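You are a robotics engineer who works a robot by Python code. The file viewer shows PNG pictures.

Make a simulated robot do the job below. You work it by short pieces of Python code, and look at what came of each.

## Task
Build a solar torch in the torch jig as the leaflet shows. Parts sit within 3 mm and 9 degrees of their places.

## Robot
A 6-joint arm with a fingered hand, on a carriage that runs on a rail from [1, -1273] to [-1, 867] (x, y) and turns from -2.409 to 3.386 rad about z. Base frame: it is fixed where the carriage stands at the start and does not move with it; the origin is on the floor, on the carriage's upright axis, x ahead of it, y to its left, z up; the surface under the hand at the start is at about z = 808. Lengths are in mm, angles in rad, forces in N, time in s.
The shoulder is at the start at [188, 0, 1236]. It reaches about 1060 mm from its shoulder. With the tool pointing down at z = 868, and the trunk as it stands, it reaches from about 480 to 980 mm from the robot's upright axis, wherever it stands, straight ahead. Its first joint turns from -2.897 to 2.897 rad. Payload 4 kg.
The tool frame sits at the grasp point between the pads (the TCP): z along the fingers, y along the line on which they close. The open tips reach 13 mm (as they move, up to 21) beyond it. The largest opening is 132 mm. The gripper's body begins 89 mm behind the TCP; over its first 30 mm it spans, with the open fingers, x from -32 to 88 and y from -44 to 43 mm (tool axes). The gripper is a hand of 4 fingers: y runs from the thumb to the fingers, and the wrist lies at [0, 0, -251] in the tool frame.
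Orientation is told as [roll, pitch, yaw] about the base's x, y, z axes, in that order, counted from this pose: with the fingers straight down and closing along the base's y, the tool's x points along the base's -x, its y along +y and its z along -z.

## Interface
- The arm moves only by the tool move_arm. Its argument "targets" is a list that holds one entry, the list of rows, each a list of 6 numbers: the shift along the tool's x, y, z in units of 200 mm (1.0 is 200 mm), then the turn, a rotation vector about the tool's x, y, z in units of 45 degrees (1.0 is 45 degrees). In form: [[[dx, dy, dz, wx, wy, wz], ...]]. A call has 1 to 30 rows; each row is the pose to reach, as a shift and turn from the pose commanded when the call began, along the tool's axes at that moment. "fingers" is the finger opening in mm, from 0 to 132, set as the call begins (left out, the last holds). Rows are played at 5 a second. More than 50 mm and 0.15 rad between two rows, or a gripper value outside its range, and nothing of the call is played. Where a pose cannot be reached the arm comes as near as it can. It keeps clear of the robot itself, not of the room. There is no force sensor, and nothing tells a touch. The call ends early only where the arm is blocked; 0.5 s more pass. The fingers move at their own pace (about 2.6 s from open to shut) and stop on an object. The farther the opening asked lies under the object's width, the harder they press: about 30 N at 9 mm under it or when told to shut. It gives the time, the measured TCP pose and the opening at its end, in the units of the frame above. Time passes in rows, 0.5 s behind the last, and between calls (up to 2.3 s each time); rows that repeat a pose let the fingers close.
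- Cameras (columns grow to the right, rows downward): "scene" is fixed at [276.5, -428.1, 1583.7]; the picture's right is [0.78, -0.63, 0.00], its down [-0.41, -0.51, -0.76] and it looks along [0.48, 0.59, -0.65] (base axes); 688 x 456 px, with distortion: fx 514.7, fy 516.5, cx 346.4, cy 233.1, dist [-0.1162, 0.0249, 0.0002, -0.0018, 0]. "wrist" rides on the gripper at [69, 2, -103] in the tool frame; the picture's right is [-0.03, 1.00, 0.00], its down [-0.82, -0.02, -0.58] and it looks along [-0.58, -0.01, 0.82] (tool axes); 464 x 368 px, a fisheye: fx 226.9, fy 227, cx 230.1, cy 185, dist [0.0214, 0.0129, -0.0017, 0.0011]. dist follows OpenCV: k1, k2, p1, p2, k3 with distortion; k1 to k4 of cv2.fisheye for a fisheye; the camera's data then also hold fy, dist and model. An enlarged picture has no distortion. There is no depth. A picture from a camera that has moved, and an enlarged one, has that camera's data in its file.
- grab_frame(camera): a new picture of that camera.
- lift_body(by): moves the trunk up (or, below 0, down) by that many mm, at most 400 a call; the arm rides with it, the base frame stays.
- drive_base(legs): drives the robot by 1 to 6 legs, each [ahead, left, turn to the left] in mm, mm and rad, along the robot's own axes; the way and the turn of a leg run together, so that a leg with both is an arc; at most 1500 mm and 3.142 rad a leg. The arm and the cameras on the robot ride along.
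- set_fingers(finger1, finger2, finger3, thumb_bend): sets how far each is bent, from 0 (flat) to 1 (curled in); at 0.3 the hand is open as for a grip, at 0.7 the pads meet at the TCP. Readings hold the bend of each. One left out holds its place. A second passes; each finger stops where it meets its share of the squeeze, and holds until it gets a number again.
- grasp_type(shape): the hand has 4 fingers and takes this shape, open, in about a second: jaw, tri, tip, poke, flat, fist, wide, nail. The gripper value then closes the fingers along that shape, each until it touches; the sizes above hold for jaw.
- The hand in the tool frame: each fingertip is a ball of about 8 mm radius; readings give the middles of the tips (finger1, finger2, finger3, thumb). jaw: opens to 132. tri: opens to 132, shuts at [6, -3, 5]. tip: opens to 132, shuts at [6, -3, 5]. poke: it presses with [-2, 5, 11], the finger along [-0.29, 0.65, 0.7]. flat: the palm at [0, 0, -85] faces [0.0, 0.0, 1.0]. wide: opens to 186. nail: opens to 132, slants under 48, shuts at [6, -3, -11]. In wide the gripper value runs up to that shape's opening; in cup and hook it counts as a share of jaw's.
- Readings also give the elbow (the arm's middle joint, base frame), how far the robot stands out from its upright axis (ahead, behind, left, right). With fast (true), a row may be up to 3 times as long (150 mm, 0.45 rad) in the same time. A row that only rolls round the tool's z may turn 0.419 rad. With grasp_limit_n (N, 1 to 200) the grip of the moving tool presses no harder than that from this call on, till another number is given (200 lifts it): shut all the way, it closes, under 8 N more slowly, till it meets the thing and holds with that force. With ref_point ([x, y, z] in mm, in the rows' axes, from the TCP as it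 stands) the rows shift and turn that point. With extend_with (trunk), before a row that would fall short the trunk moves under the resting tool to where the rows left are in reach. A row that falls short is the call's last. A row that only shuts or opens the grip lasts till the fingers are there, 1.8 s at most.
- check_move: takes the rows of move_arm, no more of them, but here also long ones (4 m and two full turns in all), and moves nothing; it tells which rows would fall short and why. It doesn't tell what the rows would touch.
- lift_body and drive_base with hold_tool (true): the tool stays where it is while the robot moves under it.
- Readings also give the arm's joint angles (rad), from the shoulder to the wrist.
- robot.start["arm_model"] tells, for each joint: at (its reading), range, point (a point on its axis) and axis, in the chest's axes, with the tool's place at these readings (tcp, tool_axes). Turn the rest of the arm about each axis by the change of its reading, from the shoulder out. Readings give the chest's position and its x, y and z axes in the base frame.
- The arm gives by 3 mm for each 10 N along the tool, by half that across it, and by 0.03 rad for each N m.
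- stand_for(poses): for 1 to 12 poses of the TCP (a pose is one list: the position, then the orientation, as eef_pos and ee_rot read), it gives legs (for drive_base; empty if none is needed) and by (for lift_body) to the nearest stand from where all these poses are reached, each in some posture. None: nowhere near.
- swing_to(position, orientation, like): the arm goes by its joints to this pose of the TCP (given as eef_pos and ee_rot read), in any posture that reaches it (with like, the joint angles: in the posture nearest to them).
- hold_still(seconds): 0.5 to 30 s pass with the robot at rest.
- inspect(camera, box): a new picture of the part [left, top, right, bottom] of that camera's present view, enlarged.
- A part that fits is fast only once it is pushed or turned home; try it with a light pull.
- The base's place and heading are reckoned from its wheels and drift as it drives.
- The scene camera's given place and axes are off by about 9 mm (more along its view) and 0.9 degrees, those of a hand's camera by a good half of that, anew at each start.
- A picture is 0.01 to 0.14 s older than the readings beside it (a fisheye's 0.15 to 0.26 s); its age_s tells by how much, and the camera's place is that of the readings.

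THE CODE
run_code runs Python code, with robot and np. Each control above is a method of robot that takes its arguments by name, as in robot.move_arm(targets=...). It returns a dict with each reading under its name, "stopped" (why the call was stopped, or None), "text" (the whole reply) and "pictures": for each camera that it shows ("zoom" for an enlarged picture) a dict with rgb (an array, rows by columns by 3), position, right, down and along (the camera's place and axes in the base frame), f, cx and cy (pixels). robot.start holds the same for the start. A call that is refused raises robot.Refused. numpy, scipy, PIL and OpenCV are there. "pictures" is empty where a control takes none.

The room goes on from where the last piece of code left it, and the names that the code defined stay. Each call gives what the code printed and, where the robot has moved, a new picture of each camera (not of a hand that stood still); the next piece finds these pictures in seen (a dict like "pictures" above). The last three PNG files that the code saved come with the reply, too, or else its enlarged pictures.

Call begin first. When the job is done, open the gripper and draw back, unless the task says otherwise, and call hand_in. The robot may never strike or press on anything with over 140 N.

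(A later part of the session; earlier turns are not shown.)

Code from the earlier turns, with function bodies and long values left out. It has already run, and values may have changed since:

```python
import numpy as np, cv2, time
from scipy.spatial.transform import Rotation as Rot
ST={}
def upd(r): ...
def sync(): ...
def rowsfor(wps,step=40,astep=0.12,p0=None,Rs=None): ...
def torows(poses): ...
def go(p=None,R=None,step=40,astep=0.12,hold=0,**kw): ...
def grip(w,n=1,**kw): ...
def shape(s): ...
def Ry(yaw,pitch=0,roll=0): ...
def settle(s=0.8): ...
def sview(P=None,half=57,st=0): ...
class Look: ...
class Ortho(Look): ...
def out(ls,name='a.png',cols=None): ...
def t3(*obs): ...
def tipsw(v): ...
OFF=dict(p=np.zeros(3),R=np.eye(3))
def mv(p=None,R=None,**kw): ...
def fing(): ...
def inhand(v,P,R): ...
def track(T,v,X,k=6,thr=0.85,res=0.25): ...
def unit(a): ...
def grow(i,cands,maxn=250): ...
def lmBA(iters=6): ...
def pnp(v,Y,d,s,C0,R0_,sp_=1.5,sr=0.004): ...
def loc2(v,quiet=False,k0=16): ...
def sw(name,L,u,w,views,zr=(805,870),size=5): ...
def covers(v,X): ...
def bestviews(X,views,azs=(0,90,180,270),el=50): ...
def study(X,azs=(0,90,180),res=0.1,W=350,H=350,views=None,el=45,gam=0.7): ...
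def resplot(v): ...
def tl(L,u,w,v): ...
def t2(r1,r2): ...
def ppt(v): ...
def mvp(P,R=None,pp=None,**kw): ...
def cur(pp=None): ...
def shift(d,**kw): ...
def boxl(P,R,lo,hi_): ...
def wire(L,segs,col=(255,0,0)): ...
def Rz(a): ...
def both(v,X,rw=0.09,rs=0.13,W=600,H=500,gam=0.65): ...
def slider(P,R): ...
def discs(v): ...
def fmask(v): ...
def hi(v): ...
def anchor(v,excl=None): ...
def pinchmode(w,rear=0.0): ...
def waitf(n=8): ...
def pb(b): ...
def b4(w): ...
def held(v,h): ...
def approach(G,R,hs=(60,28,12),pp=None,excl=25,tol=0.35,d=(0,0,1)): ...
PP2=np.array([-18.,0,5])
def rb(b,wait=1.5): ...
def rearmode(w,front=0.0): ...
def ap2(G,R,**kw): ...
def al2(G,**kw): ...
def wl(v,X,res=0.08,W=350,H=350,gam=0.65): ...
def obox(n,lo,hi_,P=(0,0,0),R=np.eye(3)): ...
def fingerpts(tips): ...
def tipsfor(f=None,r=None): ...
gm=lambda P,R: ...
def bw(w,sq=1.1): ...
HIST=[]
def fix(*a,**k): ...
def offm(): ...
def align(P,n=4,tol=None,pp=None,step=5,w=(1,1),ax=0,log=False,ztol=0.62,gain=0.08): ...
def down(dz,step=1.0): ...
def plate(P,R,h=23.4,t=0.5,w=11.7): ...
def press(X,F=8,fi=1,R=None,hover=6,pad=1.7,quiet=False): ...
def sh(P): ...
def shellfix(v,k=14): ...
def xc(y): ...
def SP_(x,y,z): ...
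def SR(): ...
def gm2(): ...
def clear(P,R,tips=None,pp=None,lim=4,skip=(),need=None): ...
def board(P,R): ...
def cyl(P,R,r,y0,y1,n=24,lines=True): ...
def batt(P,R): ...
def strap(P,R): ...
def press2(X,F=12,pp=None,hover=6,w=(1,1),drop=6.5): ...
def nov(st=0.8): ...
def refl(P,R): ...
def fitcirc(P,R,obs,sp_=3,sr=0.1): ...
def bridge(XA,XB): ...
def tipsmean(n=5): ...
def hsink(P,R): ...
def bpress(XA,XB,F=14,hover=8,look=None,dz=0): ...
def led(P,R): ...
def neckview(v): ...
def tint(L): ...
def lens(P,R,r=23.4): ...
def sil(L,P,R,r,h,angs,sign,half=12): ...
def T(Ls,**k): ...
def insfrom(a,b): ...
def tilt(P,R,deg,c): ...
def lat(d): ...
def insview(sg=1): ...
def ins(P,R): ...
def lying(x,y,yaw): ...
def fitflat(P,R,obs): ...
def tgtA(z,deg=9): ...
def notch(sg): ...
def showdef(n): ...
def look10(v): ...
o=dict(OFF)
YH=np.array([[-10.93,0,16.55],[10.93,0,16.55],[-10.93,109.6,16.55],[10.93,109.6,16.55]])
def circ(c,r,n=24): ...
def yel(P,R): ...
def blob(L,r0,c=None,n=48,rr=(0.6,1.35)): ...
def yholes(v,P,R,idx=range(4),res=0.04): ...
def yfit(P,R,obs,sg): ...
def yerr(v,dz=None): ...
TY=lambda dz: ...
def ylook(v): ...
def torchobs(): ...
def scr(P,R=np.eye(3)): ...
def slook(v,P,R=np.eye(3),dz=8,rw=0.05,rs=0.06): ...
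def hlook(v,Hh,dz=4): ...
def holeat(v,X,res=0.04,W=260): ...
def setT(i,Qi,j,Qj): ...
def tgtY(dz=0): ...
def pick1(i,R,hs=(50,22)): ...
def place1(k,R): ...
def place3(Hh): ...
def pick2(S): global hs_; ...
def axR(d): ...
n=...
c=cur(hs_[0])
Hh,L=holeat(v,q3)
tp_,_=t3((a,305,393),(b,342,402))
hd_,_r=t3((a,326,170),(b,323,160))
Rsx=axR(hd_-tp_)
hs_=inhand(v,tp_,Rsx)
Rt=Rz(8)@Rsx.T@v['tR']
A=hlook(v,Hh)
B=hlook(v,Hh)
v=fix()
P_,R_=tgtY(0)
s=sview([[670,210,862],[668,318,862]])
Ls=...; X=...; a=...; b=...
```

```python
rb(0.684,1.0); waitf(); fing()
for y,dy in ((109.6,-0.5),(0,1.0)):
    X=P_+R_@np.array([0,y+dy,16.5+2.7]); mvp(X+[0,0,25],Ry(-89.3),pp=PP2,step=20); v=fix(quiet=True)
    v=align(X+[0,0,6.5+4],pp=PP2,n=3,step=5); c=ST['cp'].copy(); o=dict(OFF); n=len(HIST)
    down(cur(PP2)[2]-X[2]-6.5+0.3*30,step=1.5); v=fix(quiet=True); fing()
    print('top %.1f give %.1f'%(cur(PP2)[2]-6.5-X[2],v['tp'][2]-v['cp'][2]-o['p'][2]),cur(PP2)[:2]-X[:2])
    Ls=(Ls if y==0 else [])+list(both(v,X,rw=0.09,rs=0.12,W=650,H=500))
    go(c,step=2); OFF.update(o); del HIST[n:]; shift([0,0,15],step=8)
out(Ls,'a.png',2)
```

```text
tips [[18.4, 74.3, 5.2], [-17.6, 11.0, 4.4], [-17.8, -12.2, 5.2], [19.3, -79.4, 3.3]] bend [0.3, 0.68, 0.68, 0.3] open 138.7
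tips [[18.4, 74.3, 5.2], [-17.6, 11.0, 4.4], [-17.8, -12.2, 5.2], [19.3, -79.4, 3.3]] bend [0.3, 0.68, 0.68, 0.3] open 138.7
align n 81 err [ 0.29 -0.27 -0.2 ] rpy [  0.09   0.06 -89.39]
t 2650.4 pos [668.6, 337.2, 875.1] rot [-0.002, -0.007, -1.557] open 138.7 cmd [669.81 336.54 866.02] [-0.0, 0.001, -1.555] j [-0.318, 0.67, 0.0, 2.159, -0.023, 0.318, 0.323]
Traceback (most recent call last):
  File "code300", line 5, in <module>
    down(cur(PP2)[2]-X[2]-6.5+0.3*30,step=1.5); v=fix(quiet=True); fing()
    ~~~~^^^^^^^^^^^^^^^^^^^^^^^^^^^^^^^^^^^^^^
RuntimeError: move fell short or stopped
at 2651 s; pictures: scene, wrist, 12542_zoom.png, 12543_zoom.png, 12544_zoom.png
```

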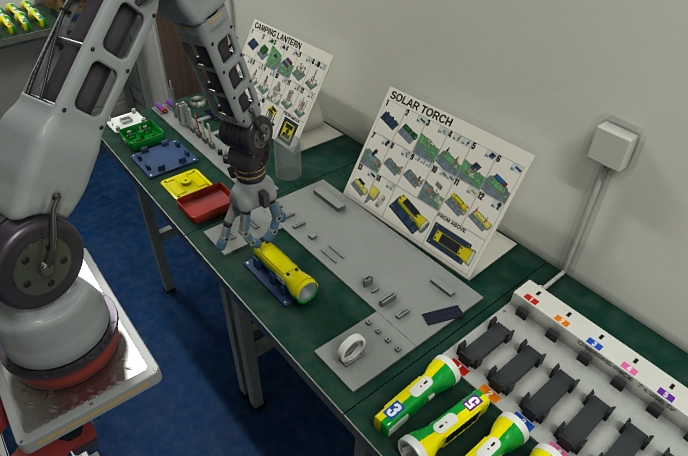

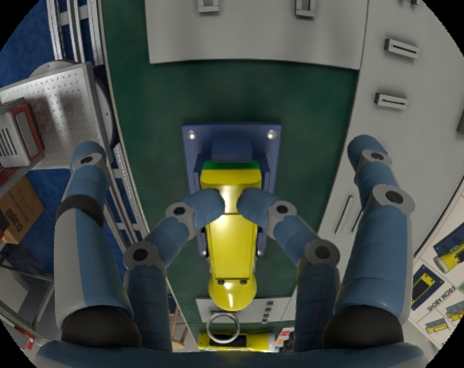

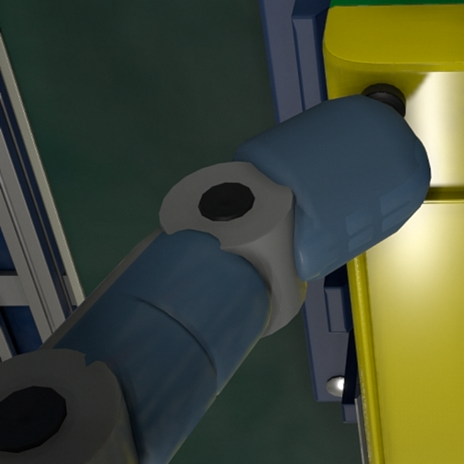

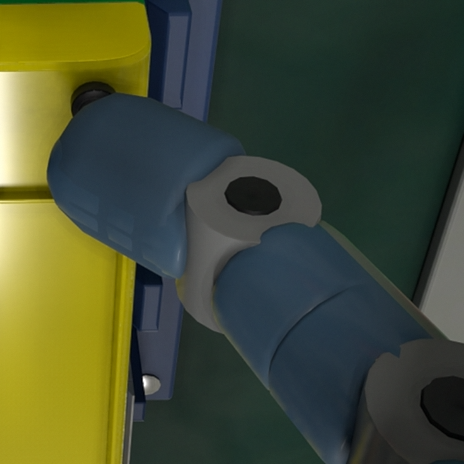

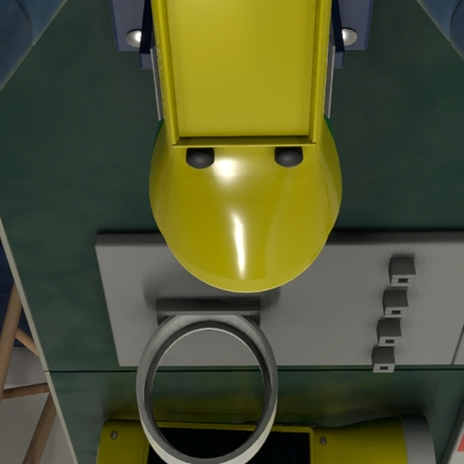

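```python
v=fix(quiet=True); print('top %.1f give %.1f'%(cur(PP2)[2]-6.5-X[2],v['tp'][2]-v['cp'][2]-o['p'][2]),cur(PP2)[:2]-X[:2]); Ls=list(both(v,X,rw=0.09,rs=0.12,W=650,H=500))
go(c,step=2); OFF.update(o); del HIST[n:]; shift([0,0,15],step=8)
X=P_+R_@np.array([0,1.0,16.5+2.7]); mvp(X+[0,0,25],Ry(-89.3),pp=PP2,step=20); v=fix(quiet=True); rb(0.684,0.6)
v=align(X+[0,0,6.5+4],pp=PP2,n=3,step=5); c=ST['cp'].copy(); o=dict(OFF); n=len(HIST)
try: down(cur(PP2)[2]-X[2]-6.5+0.3*26,step=1.5)
except RuntimeError as e: print(e)
v=fix(quiet=True); fing()
print('top %.1f give %.1f'%(cur(PP2)[2]-6.5-X[2],v['tp'][2]-v['cp'][2]-o['p'][2]),cur(PP2)[:2]-X[:2])
Ls+=list(both(v,X,rw=0.09,rs=0.12,W=650,H=500))
go(c,step=2); OFF.update(o); del HIST[n:]; shift([0,0,25],step=8)
out(Ls,'a.png',2)
```

```text
top -0.9 give -1.1 [ 0.76 -0.07]
t 2657.5 pos [669.7, 228.6, 884.2] rot [-0.006, 0.005, -1.552] open 138.7 cmd [671.09 228.59 893.53] [-0.002, 0.0, -1.553] j [-0.063, 0.627, 0.0, 2.218, 0.024, 0.302, 0.023]
Traceback (most recent call last):
  File "code301", line 3, in <module>
    X=P_+R_@np.array([0,1.0,16.5+2.7]); mvp(X+[0,0,25],Ry(-89.3),pp=PP2,step=20); v=fix(quiet=True); rb(0.684,0.6)
                                        ~~~^^^^^^^^^^^^^^^^^^^^^^^^^^^^^^^^^^^^^
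RuntimeError: move fell short or stopped
at 2658 s; pictures: scene, wrist, 12560_zoom.png, 12562_zoom.png, 12563_zoom.png
```

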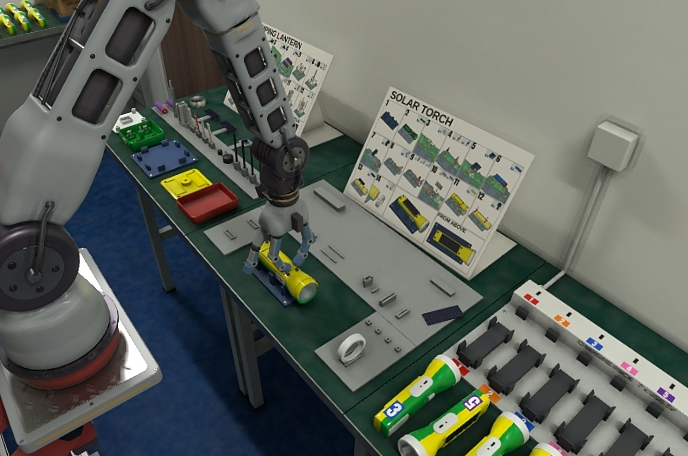

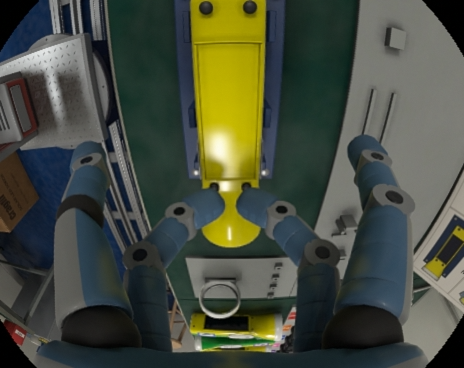

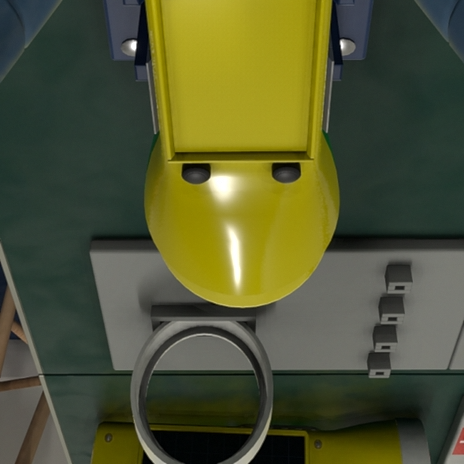

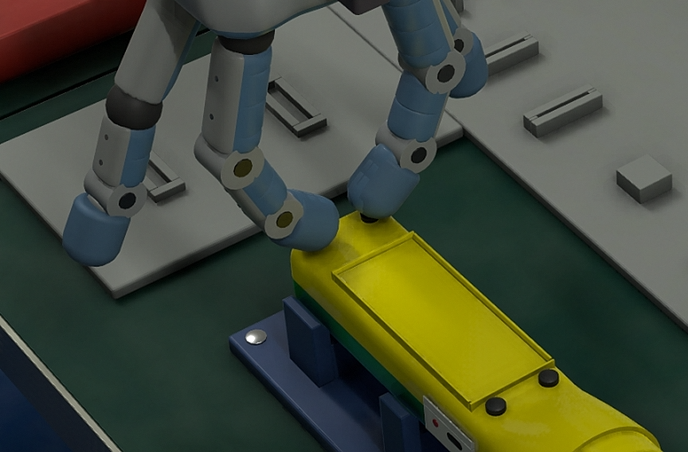

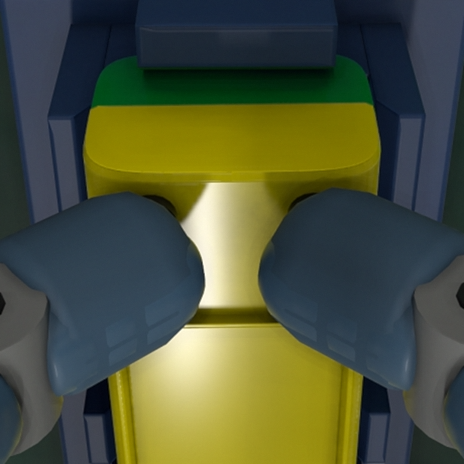

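```python
sync(); OFF['p']=np.array([0,-0.5,1.0]); OFF['R']=np.eye(3); HIST.clear(); v=fix(); mvp(X+[0,0,20],Ry(-89.3),pp=PP2,step=10); v=fix(); rb(0.684,0.6)
def pushto(p,step=1.5):
    ps=rowsfor([(np.array(p,float),ST['cR'])],step); r=upd(robot.move_arm(targets=[torows(ps)])); ST['cp']=ps[-1][0].copy()
    if r.get('stopped'): print(r['text'])
    return r
v=align(X+[0,0,6.5+4],pp=PP2,n=3,step=5); c=ST['cp'].copy(); o=dict(OFF); n=len(HIST)
pushto(ST['cp']-[0,0,cur(PP2)[2]-X[2]-6.5+0.3*28]); v=fix(quiet=True); fing()
print('top %.1f give %.1f'%(cur(PP2)[2]-6.5-X[2],v['tp'][2]-v['cp'][2]-o['p'][2]),cur(PP2)[:2]-X[:2])
Ls=list(both(v,X,rw=0.09,rs=0.14,W=650,H=500))
go(c,step=2); OFF.update(o); del HIST[n:]; shift([0,0,25],step=8); v=fix()
out(Ls,'a.png',2)
```

```text
loc 68/318 med 0.00033 sd 0.06 tool [670.47 227.8  885.01] [ -0.31   0.32 -89.03] -cmd [ 0.67 -0.9   0.71]
loc 67/328 med 0.00032 sd 0.06 tool [669.95 226.97 888.98] [  0.06   0.   -89.54] -cmd [ 0.83 -1.36  0.34]
tips [[18.4, 74.3, 5.2], [-18.0, 10.4, 5.9], [-18.2, -12.7, 7.3], [19.3, -79.4, 3.3]] bend [0.3, 0.68, 0.68, 0.3] open 138.7
align n 58 err [-0.   -0.49  0.19] rpy [  0.07   0.   -89.53]
tips [[18.4, 74.3, 5.2], [-18.5, 8.7, 4.2], [-17.8, -10.9, 3.0], [19.3, -79.4, 3.3]] bend [0.3, 0.7, 0.7, 0.3] open 138.7
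top -2.7 give 5.5 [-0.94 -0.69]
loc 90/356 med 0.00033 sd 0.06 tool [669.45 226.69 904.56] [  0.06   0.02 -89.54] -cmd [ 0.25 -1.41  0.11]
at 2670 s; pictures: scene, wrist, a.png
```

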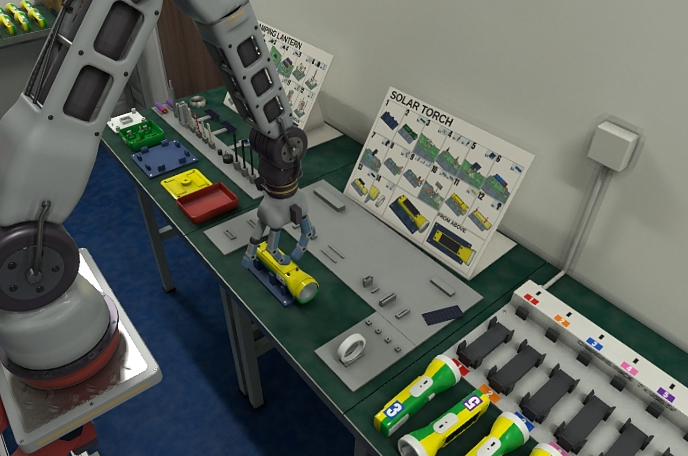

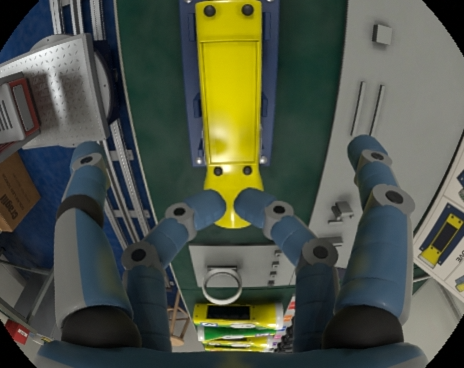

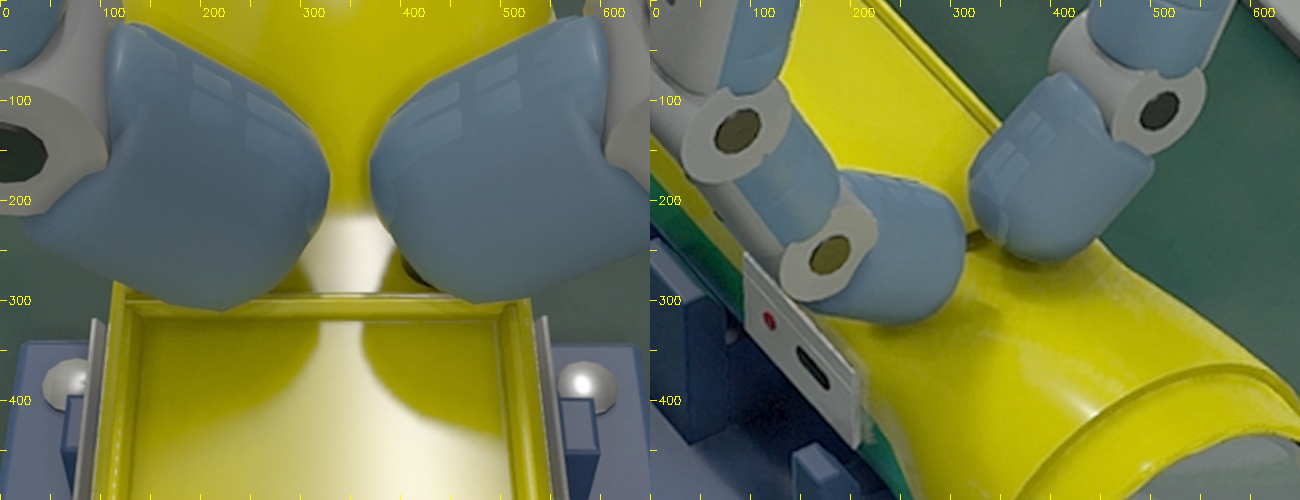

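```python
shift([0,0,40],step=20); shape('jaw'); mv([865,-30,935],Ry(-180),step=35); v=fix(); PV=[v]
mv([850,-30,880],Ry(-180),step=25); v=fix(); PV.append(v); XP=np.array([865,-33,811.5])
a=Ortho(v,XP,0.1,1200,700,gam=0.55); s=sview([XP]); b=Look(s,XP,0.1,1200,600,gam=0.55); out([a,b],'a.png',1)
```

```text
loc 64/347 med 0.00031 sd 0.23 tool [862.23 -28.46 934.15] [  -0.31    0.15 -179.72] -cmd [-2.52  0.13 -0.74]
loc 62/280 med 0.00037 sd 0.12 tool [849.81 -29.35 880.35] [  0.09  -0.25 179.82] -cmd [-2.71  0.79 -0.39]
at 2678 s; pictures: scene, wrist, a.png
```

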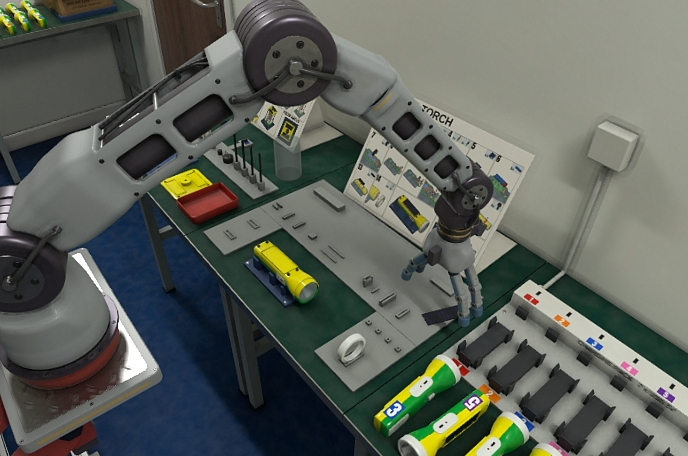

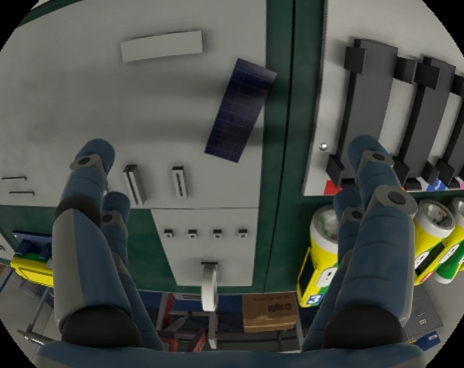

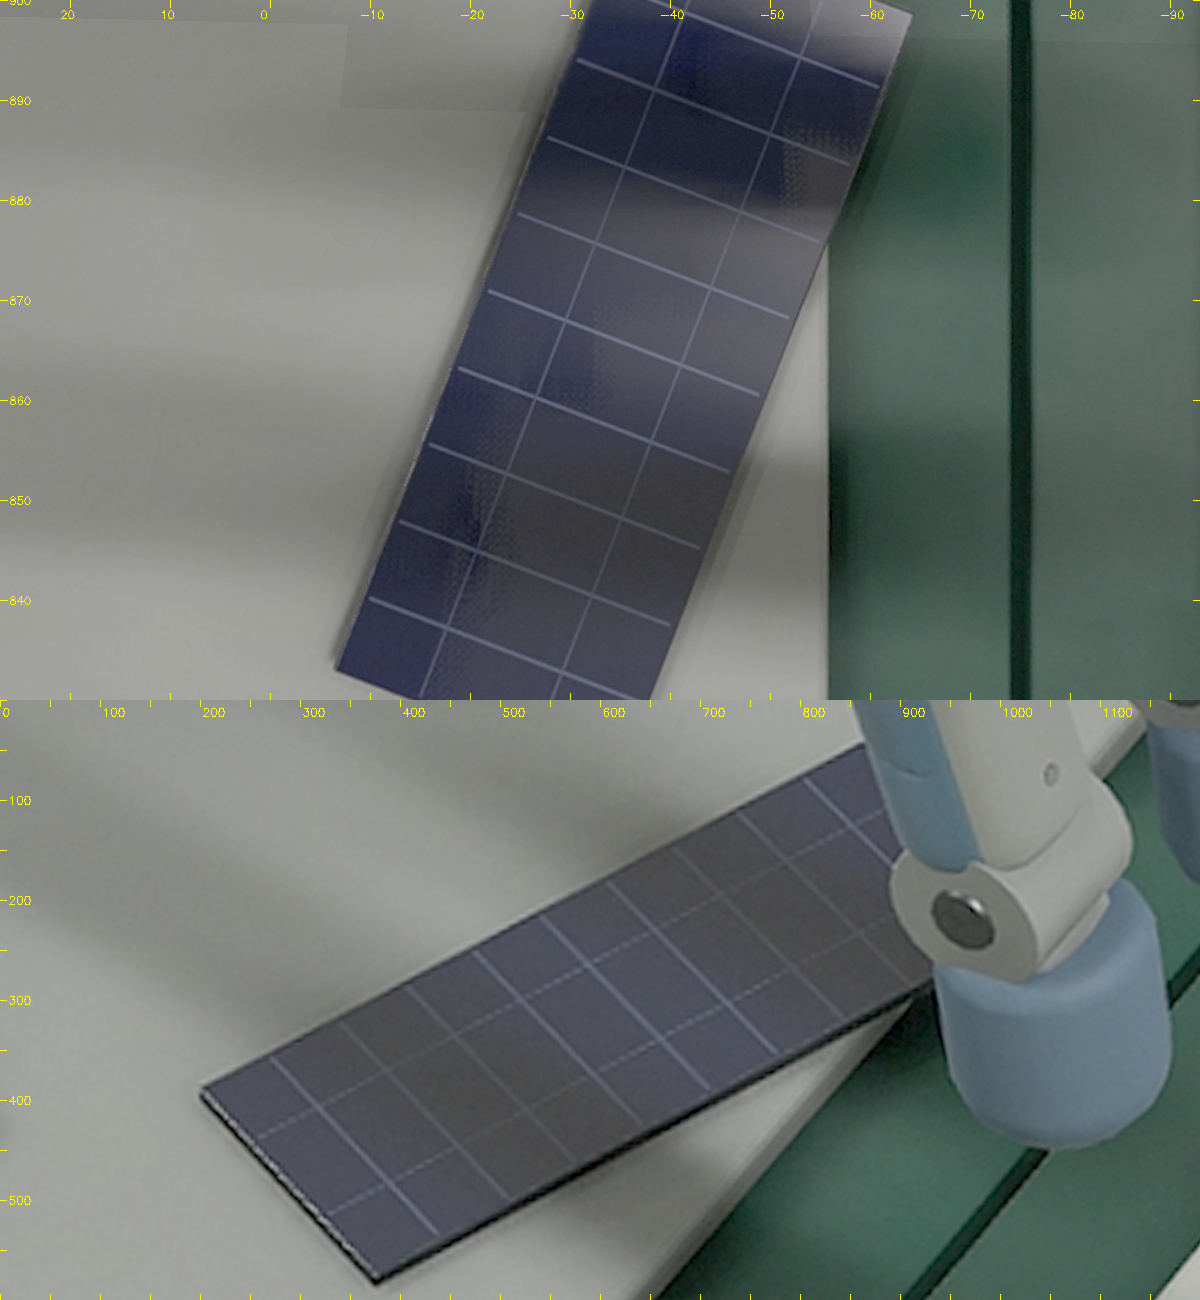

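```python
print(t3((a,447,629),(b,318,407))); print(t3((a,563,673),(b,385,479))); print(t3((a,335,669),(b,201,387))); print(t3((a,566,321),(b,587,264)))
ang=np.radians(-21); ea=np.array([np.cos(ang),np.sin(ang),0]); eb=np.array([np.sin(ang),-np.cos(ang),0])
a1=Ortho(v,[865.5,-35.3,811.2],0.075,1300,560,a=ea,b=eb,gam=0.55); out([Look.ticks(a1)])
```

```text
(array([837.28, -17.82, 811.93]), array([0.04, 0.04]))
(array([832.89, -29.13, 812.2 ]), array([0.25, 0.25]))
(array([833.2 ,  -6.59, 811.81]), array([0., 0.]))
(array([867.98, -29.6 , 812.  ]), array([0.05, 0.05]))
at 2678 s; pictures: a.png
```

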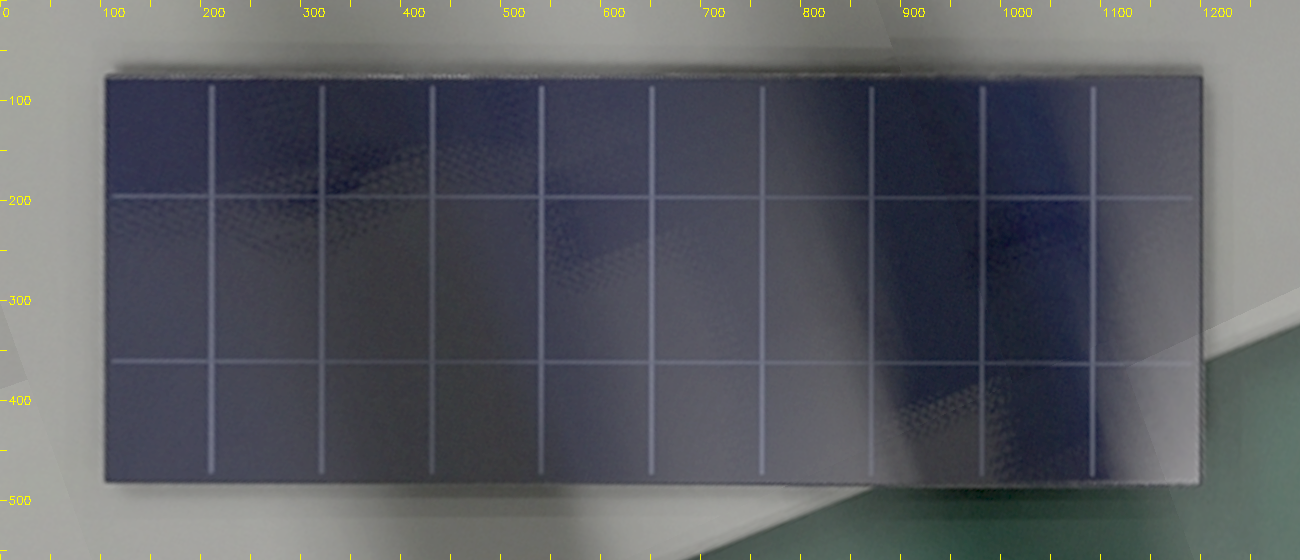

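```python
a1=Ortho(v,[865.5,-35.3,811.8],0.075,1300,560,a=ea,b=eb,gam=0.55)
PNP=(a1.pt(651,197.5)+a1.pt(651,362.5))/2; print(PNP)
XR=np.array([850,-105,815.]); a=wl(v,XR,0.2,650,600); s=sview([XR]); b=Look(s,XR,0.2,650,600); c=Look(PV[0],XR,0.2,650,600); out([a,b,c,Look.ticks(a1)[:,325:975]],'a.png',2)
```

```text
[865.59 -35.38 811.8 ]
at 2678 s; pictures: a.png
```

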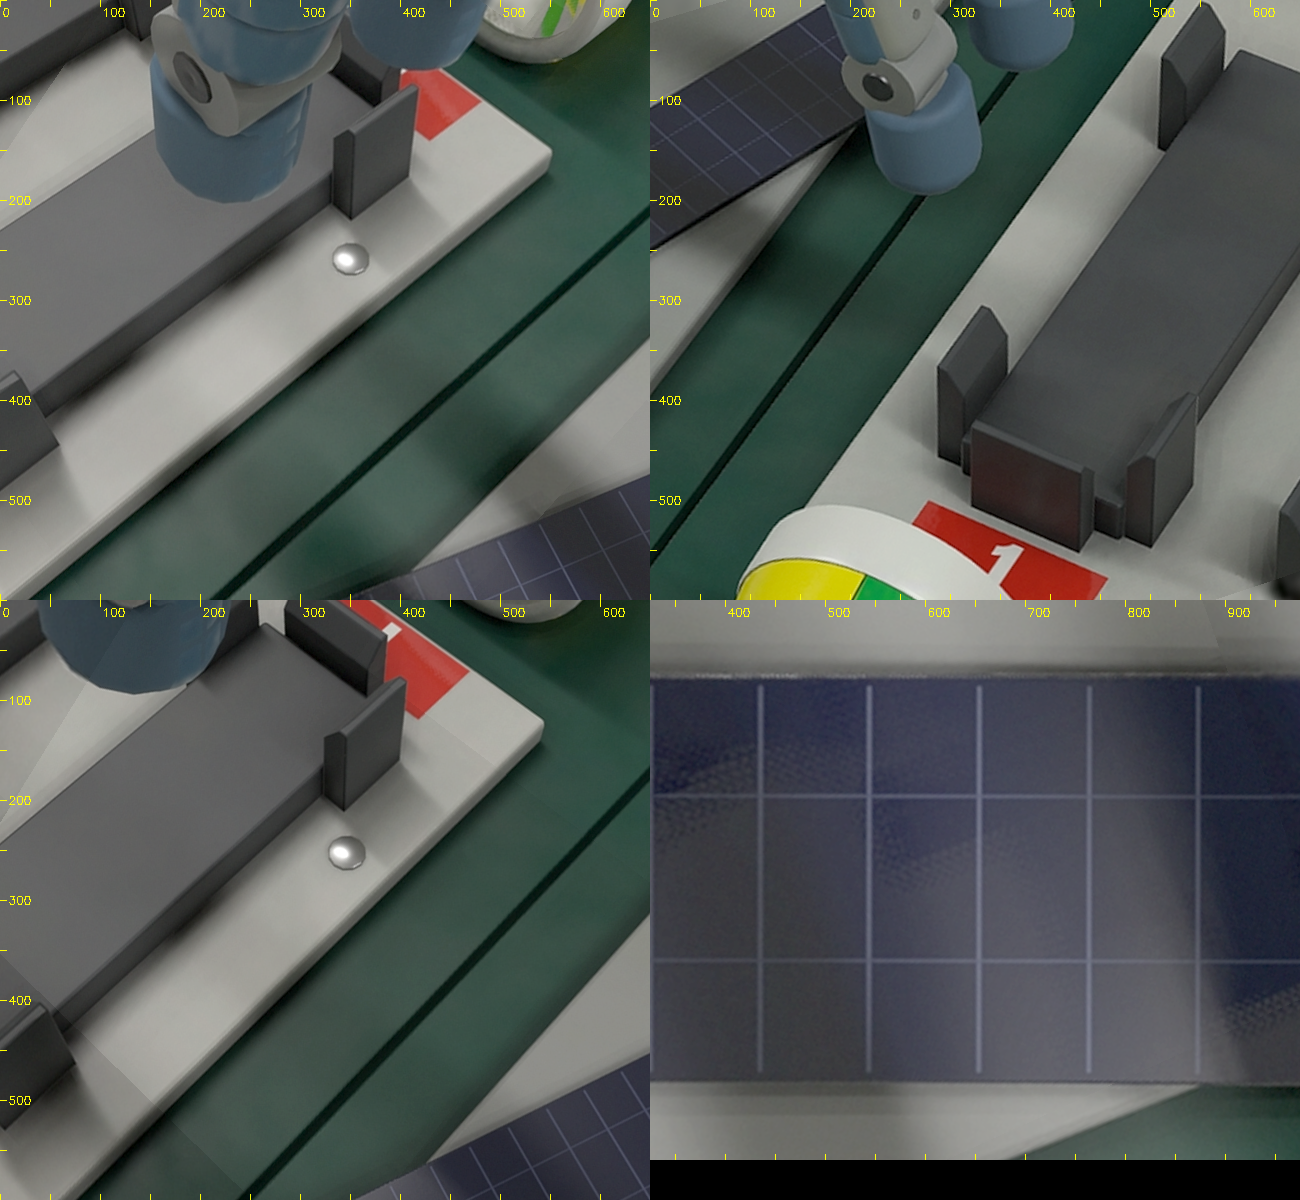

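```python
print('corner',t3((a,551,150),(c,544,122)), a.on(551,150,809.5)); print('cheek top',t3((a,355,131),(b,333,306),(c,345,130))); print(t3((a,417,86),(b,288,367),(c,406,79))); print('red',t3((a,430,140),(b,278,501),(c,419,118)))
mv([858,-32,890],Ry(-110),step=20,astep=0.14); mv([858,-32,880],Ry(-21),step=20,astep=0.14)
shape('nail'); grip(42,8,grasp_limit_n=5); waitf(); fing(); v=fix()
t=tipsw(v); print(t); X=t.mean(0); s=sview([X-[0,30,0],X+[0,30,0]]); b=Look(s,X,0.16,1000,700); out([b])
```

```text
corner (array([ 784.04, -100.49,  811.21]), array([0.09, 0.09])) [ 782.74 -101.26  809.5 ]
cheek top (array([ 830.36, -117.65,  840.13]), array([0.42, 0.07, 0.41]))
(array([ 813.15, -117.43,  839.73]), array([0.21, 0.09, 0.17]))
red (array([ 802.49, -120.79,  812.26]), array([0.11, 0.07, 0.12]))
tips [[17.9, 28.9, -10.3], [-17.9, 28.8, -10.7], [-17.8, -29.0, -10.1], [19.5, -28.8, -11.0]] bend [0.61, 0.62, 0.61, 0.45] open 41.2
loc 40/225 med 0.00032 sd 0.11 tool [858.54 -31.97 879.52] [  0.12  -0.16 -20.95] -cmd [-2.17  0.82 -0.87]
[[852.12   1.41 889.83]
 [885.52 -11.49 890.33]
 [864.76 -65.43 889.6 ]
 [829.99 -51.9  890.4 ]]
at 2690 s; pictures: scene, wrist, a.png
```

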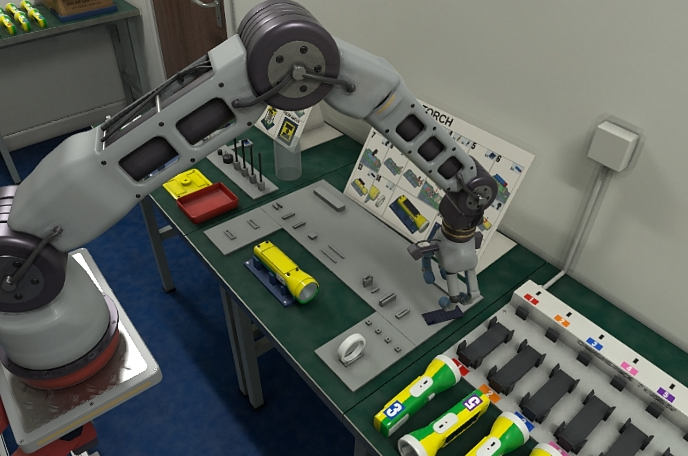

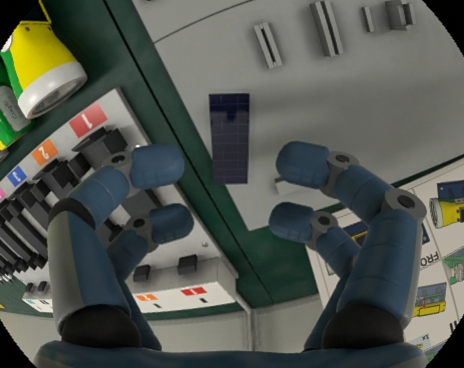

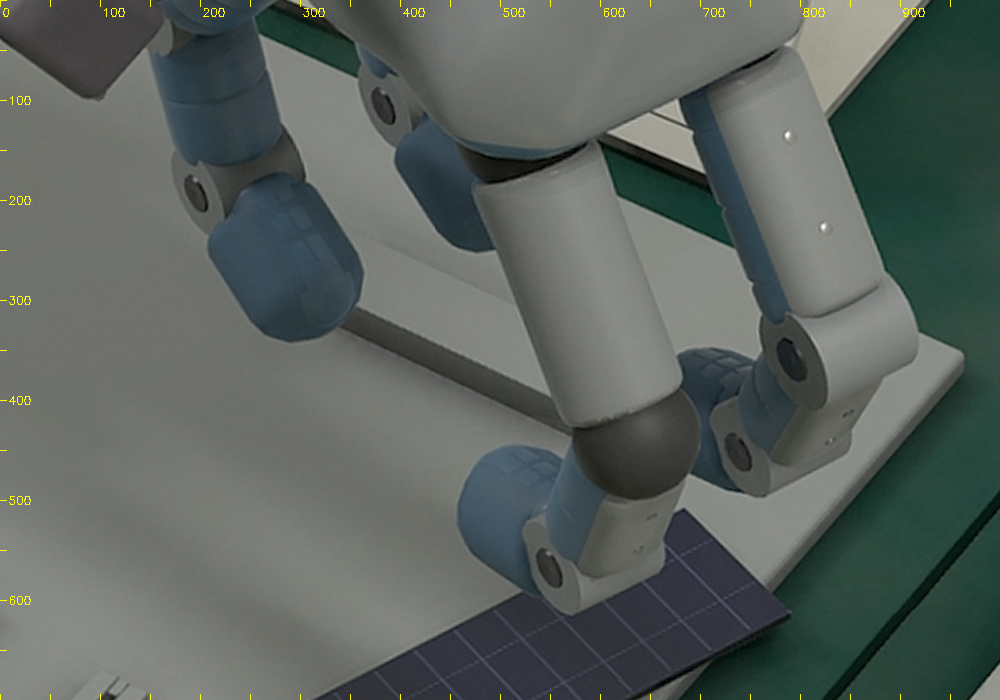

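```python
obox('rack',[784,-700,800],[1060,-100.5,812.2]); obox('rackcheek',[812,-160,800],[960,-117,840])
PN4=np.array([0,0,-10.5]); PR=Rz(-21.08); PP0=np.array([865.59,-35.38,809.8])
def pan(P,R):
    S=[np.array([[-41,-15.15,z],[41,-15.15,z],[41,15.15,z],[-41,15.15,z],[-41,-15.15,z]]) for z in (2,)]
    return [P+s@R.T for s in S]
G=PP0+PR@np.array([-7,0,5.0]); RG=Ry(-21.08)
v=approach(G,RG,hs=(45,22,9),pp=PN4,excl=50)
a=Ortho(v,G,0.16,800,900,gam=0.6); wire(a,pan(PP0,PR)); s=sview([G-[0,30,0],G+[0,30,0]]); b=Look(s,G,0.16,700,900,gam=0.6); wire(b,pan(PP0,PR)); out([a,b])
```

```text
align n 50 err [ 0.21 -0.38  1.07] rpy [ -0.36   0.14 -20.99]
align n 37 err [ 0.27 -0.16 -0.17] rpy [ -0.27   0.17 -20.99]
at 2696 s; pictures: scene, wrist, a.png
```

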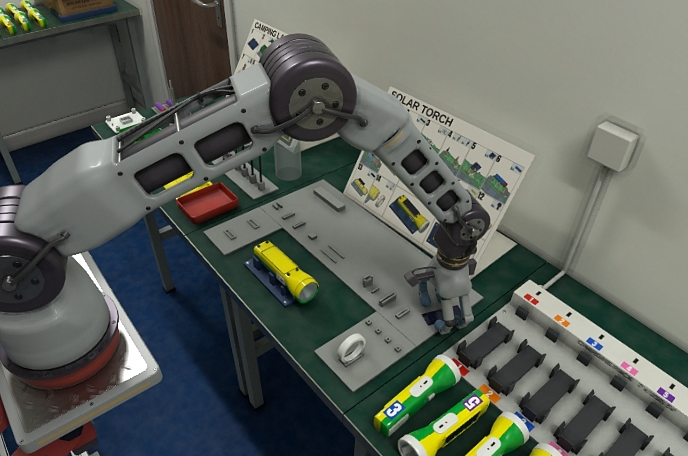

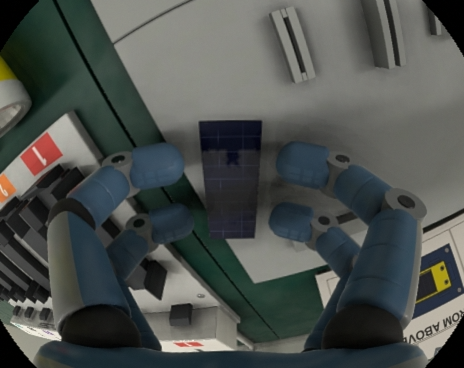

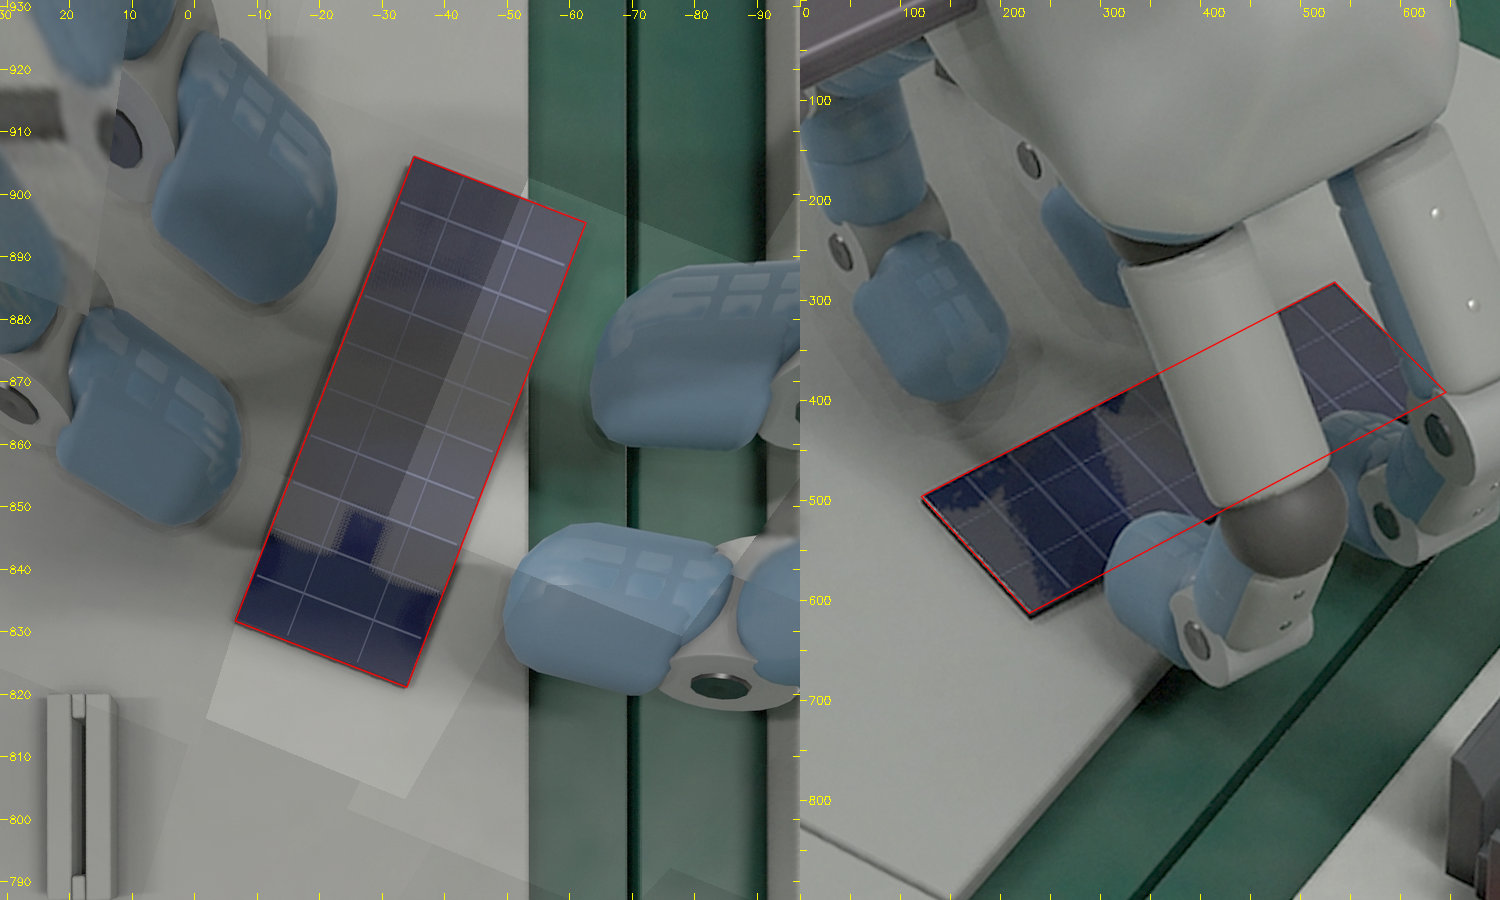

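```python
v=align(G+[0,0,2],pp=PN4,n=2,step=3); print(OFF['p'])
for i in range(3):
    go(ST['cp']+[0,0,-1]); v=fix(quiet=True); print(cur(PN4)-G,OFF['p'])
def plook(v,P,R,res=0.1):
    a=Ortho(v,P+R@[0,0,2.],res,1000,480,a=R[:,0],b=-R[:,1],gam=0.6); wire(a,pan(P,R)); s=sview([P]); b=Look(s,P,0.12,1000,600,gam=0.6); wire(b,pan(P,R)); return [Look.ticks(a),b],a,b
grip(0,10,grasp_limit_n=5); waitf(); fing(); v=fix(); hp=inhand(v,PP0,PR)
ims,a,b=plook(v,PP0,PR); out(ims,'a.png',1)
```

```text
align n 36 err [-0.19  0.09 -0.21] rpy [ -0.3    0.17 -21.  ]
[-2.2   0.73  0.4 ]
[-0.2   0.09  0.8 ] [-2.21  0.73  0.41]
[-0.2   0.12  0.3 ] [-2.21  0.78  0.91]
[-0.12  0.25  0.23] [-2.12  0.91  1.84]
tips [[17.8, 18.7, -11.3], [-18.5, 18.3, -11.1], [-18.1, -23.0, -11.0], [18.6, -22.1, -11.0]] bend [0.69, 0.7, 0.66, 0.5] open 26.0
loc 14/130 med 0.00062 sd 0.05 tool [858.89 -33.14 803.86] [ -0.31   0.18 -21.  ] -cmd [-2.13  0.4   1.17]
at 2707 s; pictures: scene, wrist, a.png
```

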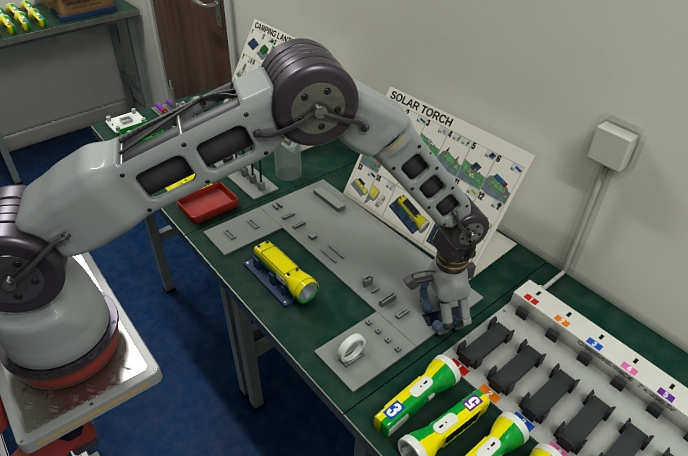

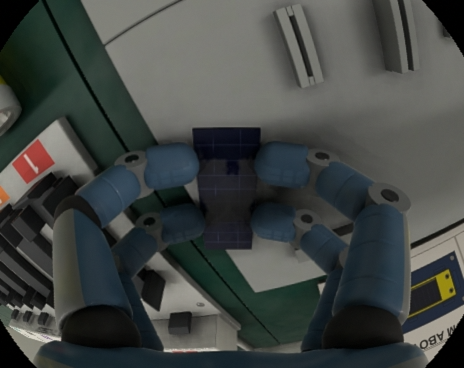

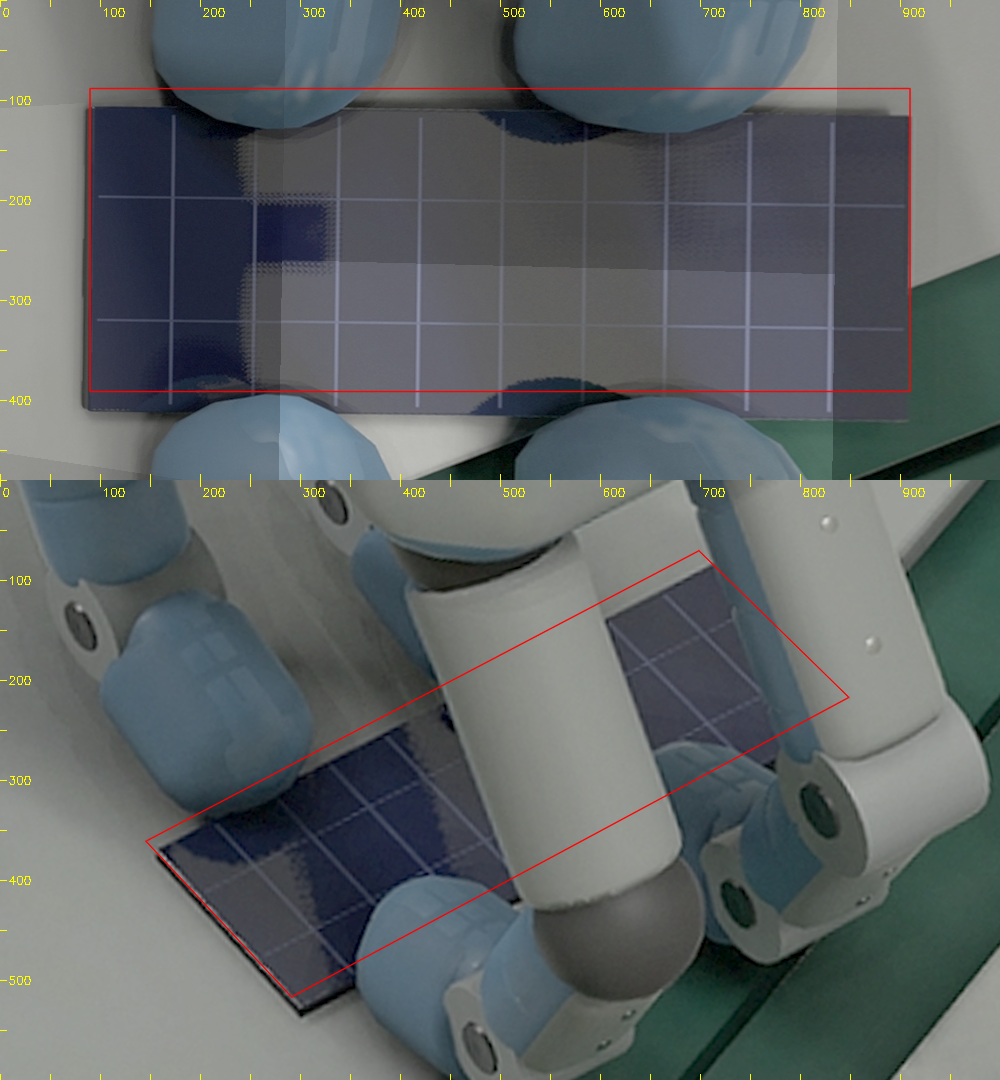

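```python
P1_=PP0+PR@np.array([0,-2.35,0]); R1_=Rz(-0.7)@PR; hp=inhand(v,P1_,R1_); hp=(hp[0]+[0,0,0.0],hp[1])
shift([0,0,7],step=3.5); settle(1.5); v=fix(); fing(); ims,a,b=plook(v,*held(v,hp)); out(ims,'a.png',1)
```

```text
loc 14/135 med 0.00058 sd 0.14 tool [858.77 -33.01 809.58] [ -0.28   0.24 -20.97] -cmd [-2.25  0.53 -0.1 ]
tips [[18.2, 18.9, -11.8], [-18.1, 18.6, -11.1], [-18.1, -23.0, -11.0], [18.6, -22.1, -11.0]] bend [0.7, 0.7, 0.66, 0.5] open 25.2
at 2710 s; pictures: scene, wrist, a.png
```

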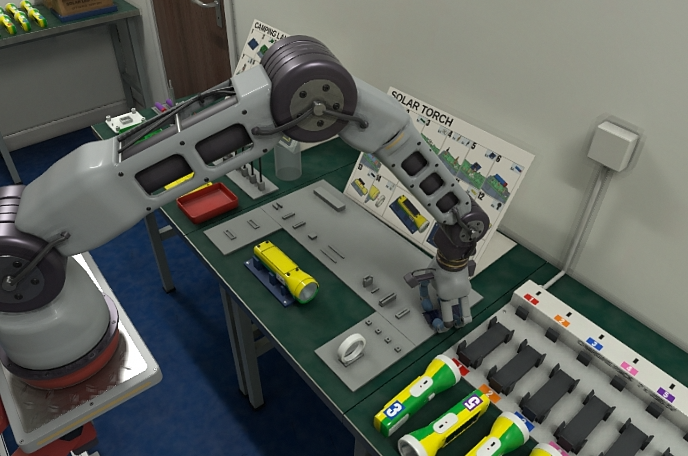

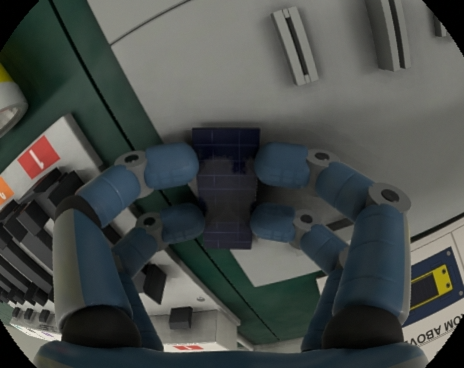

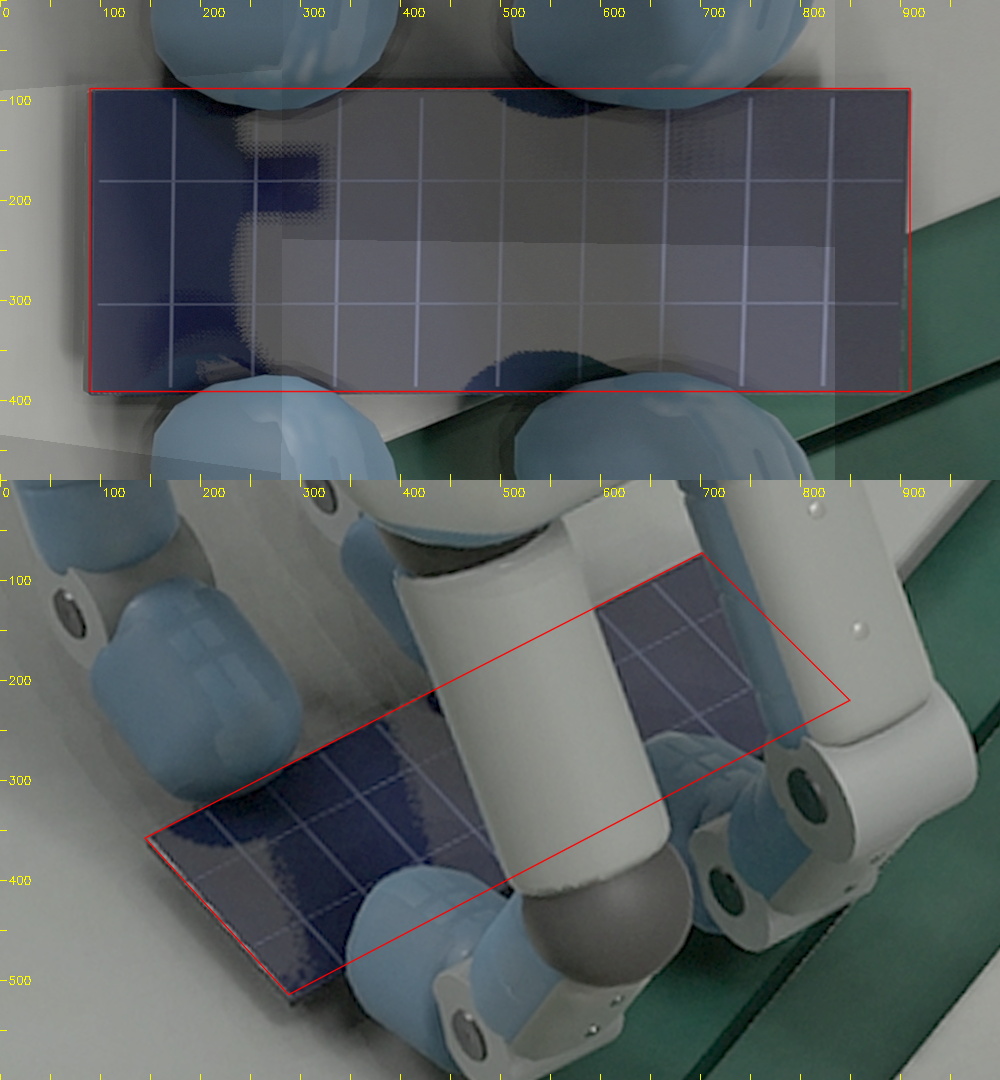

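```python
shift([0,12,0],step=4); settle(3); v=fix(); fing(); ims,a,b=plook(v,*held(v,hp)); out(ims,'a.png',1)
```

```text
loc 25/129 med 0.00054 sd 0.15 tool [858.93 -20.8  809.61] [ -0.34   0.08 -21.01] -cmd [-2.1   0.75 -0.08]
tips [[18.3, 18.8, -10.5], [-18.5, 19.1, -11.4], [-18.1, -23.0, -11.0], [18.6, -22.1, -11.0]] bend [0.69, 0.7, 0.66, 0.5] open 25.6
at 2714 s; pictures: scene, wrist, a.png
```

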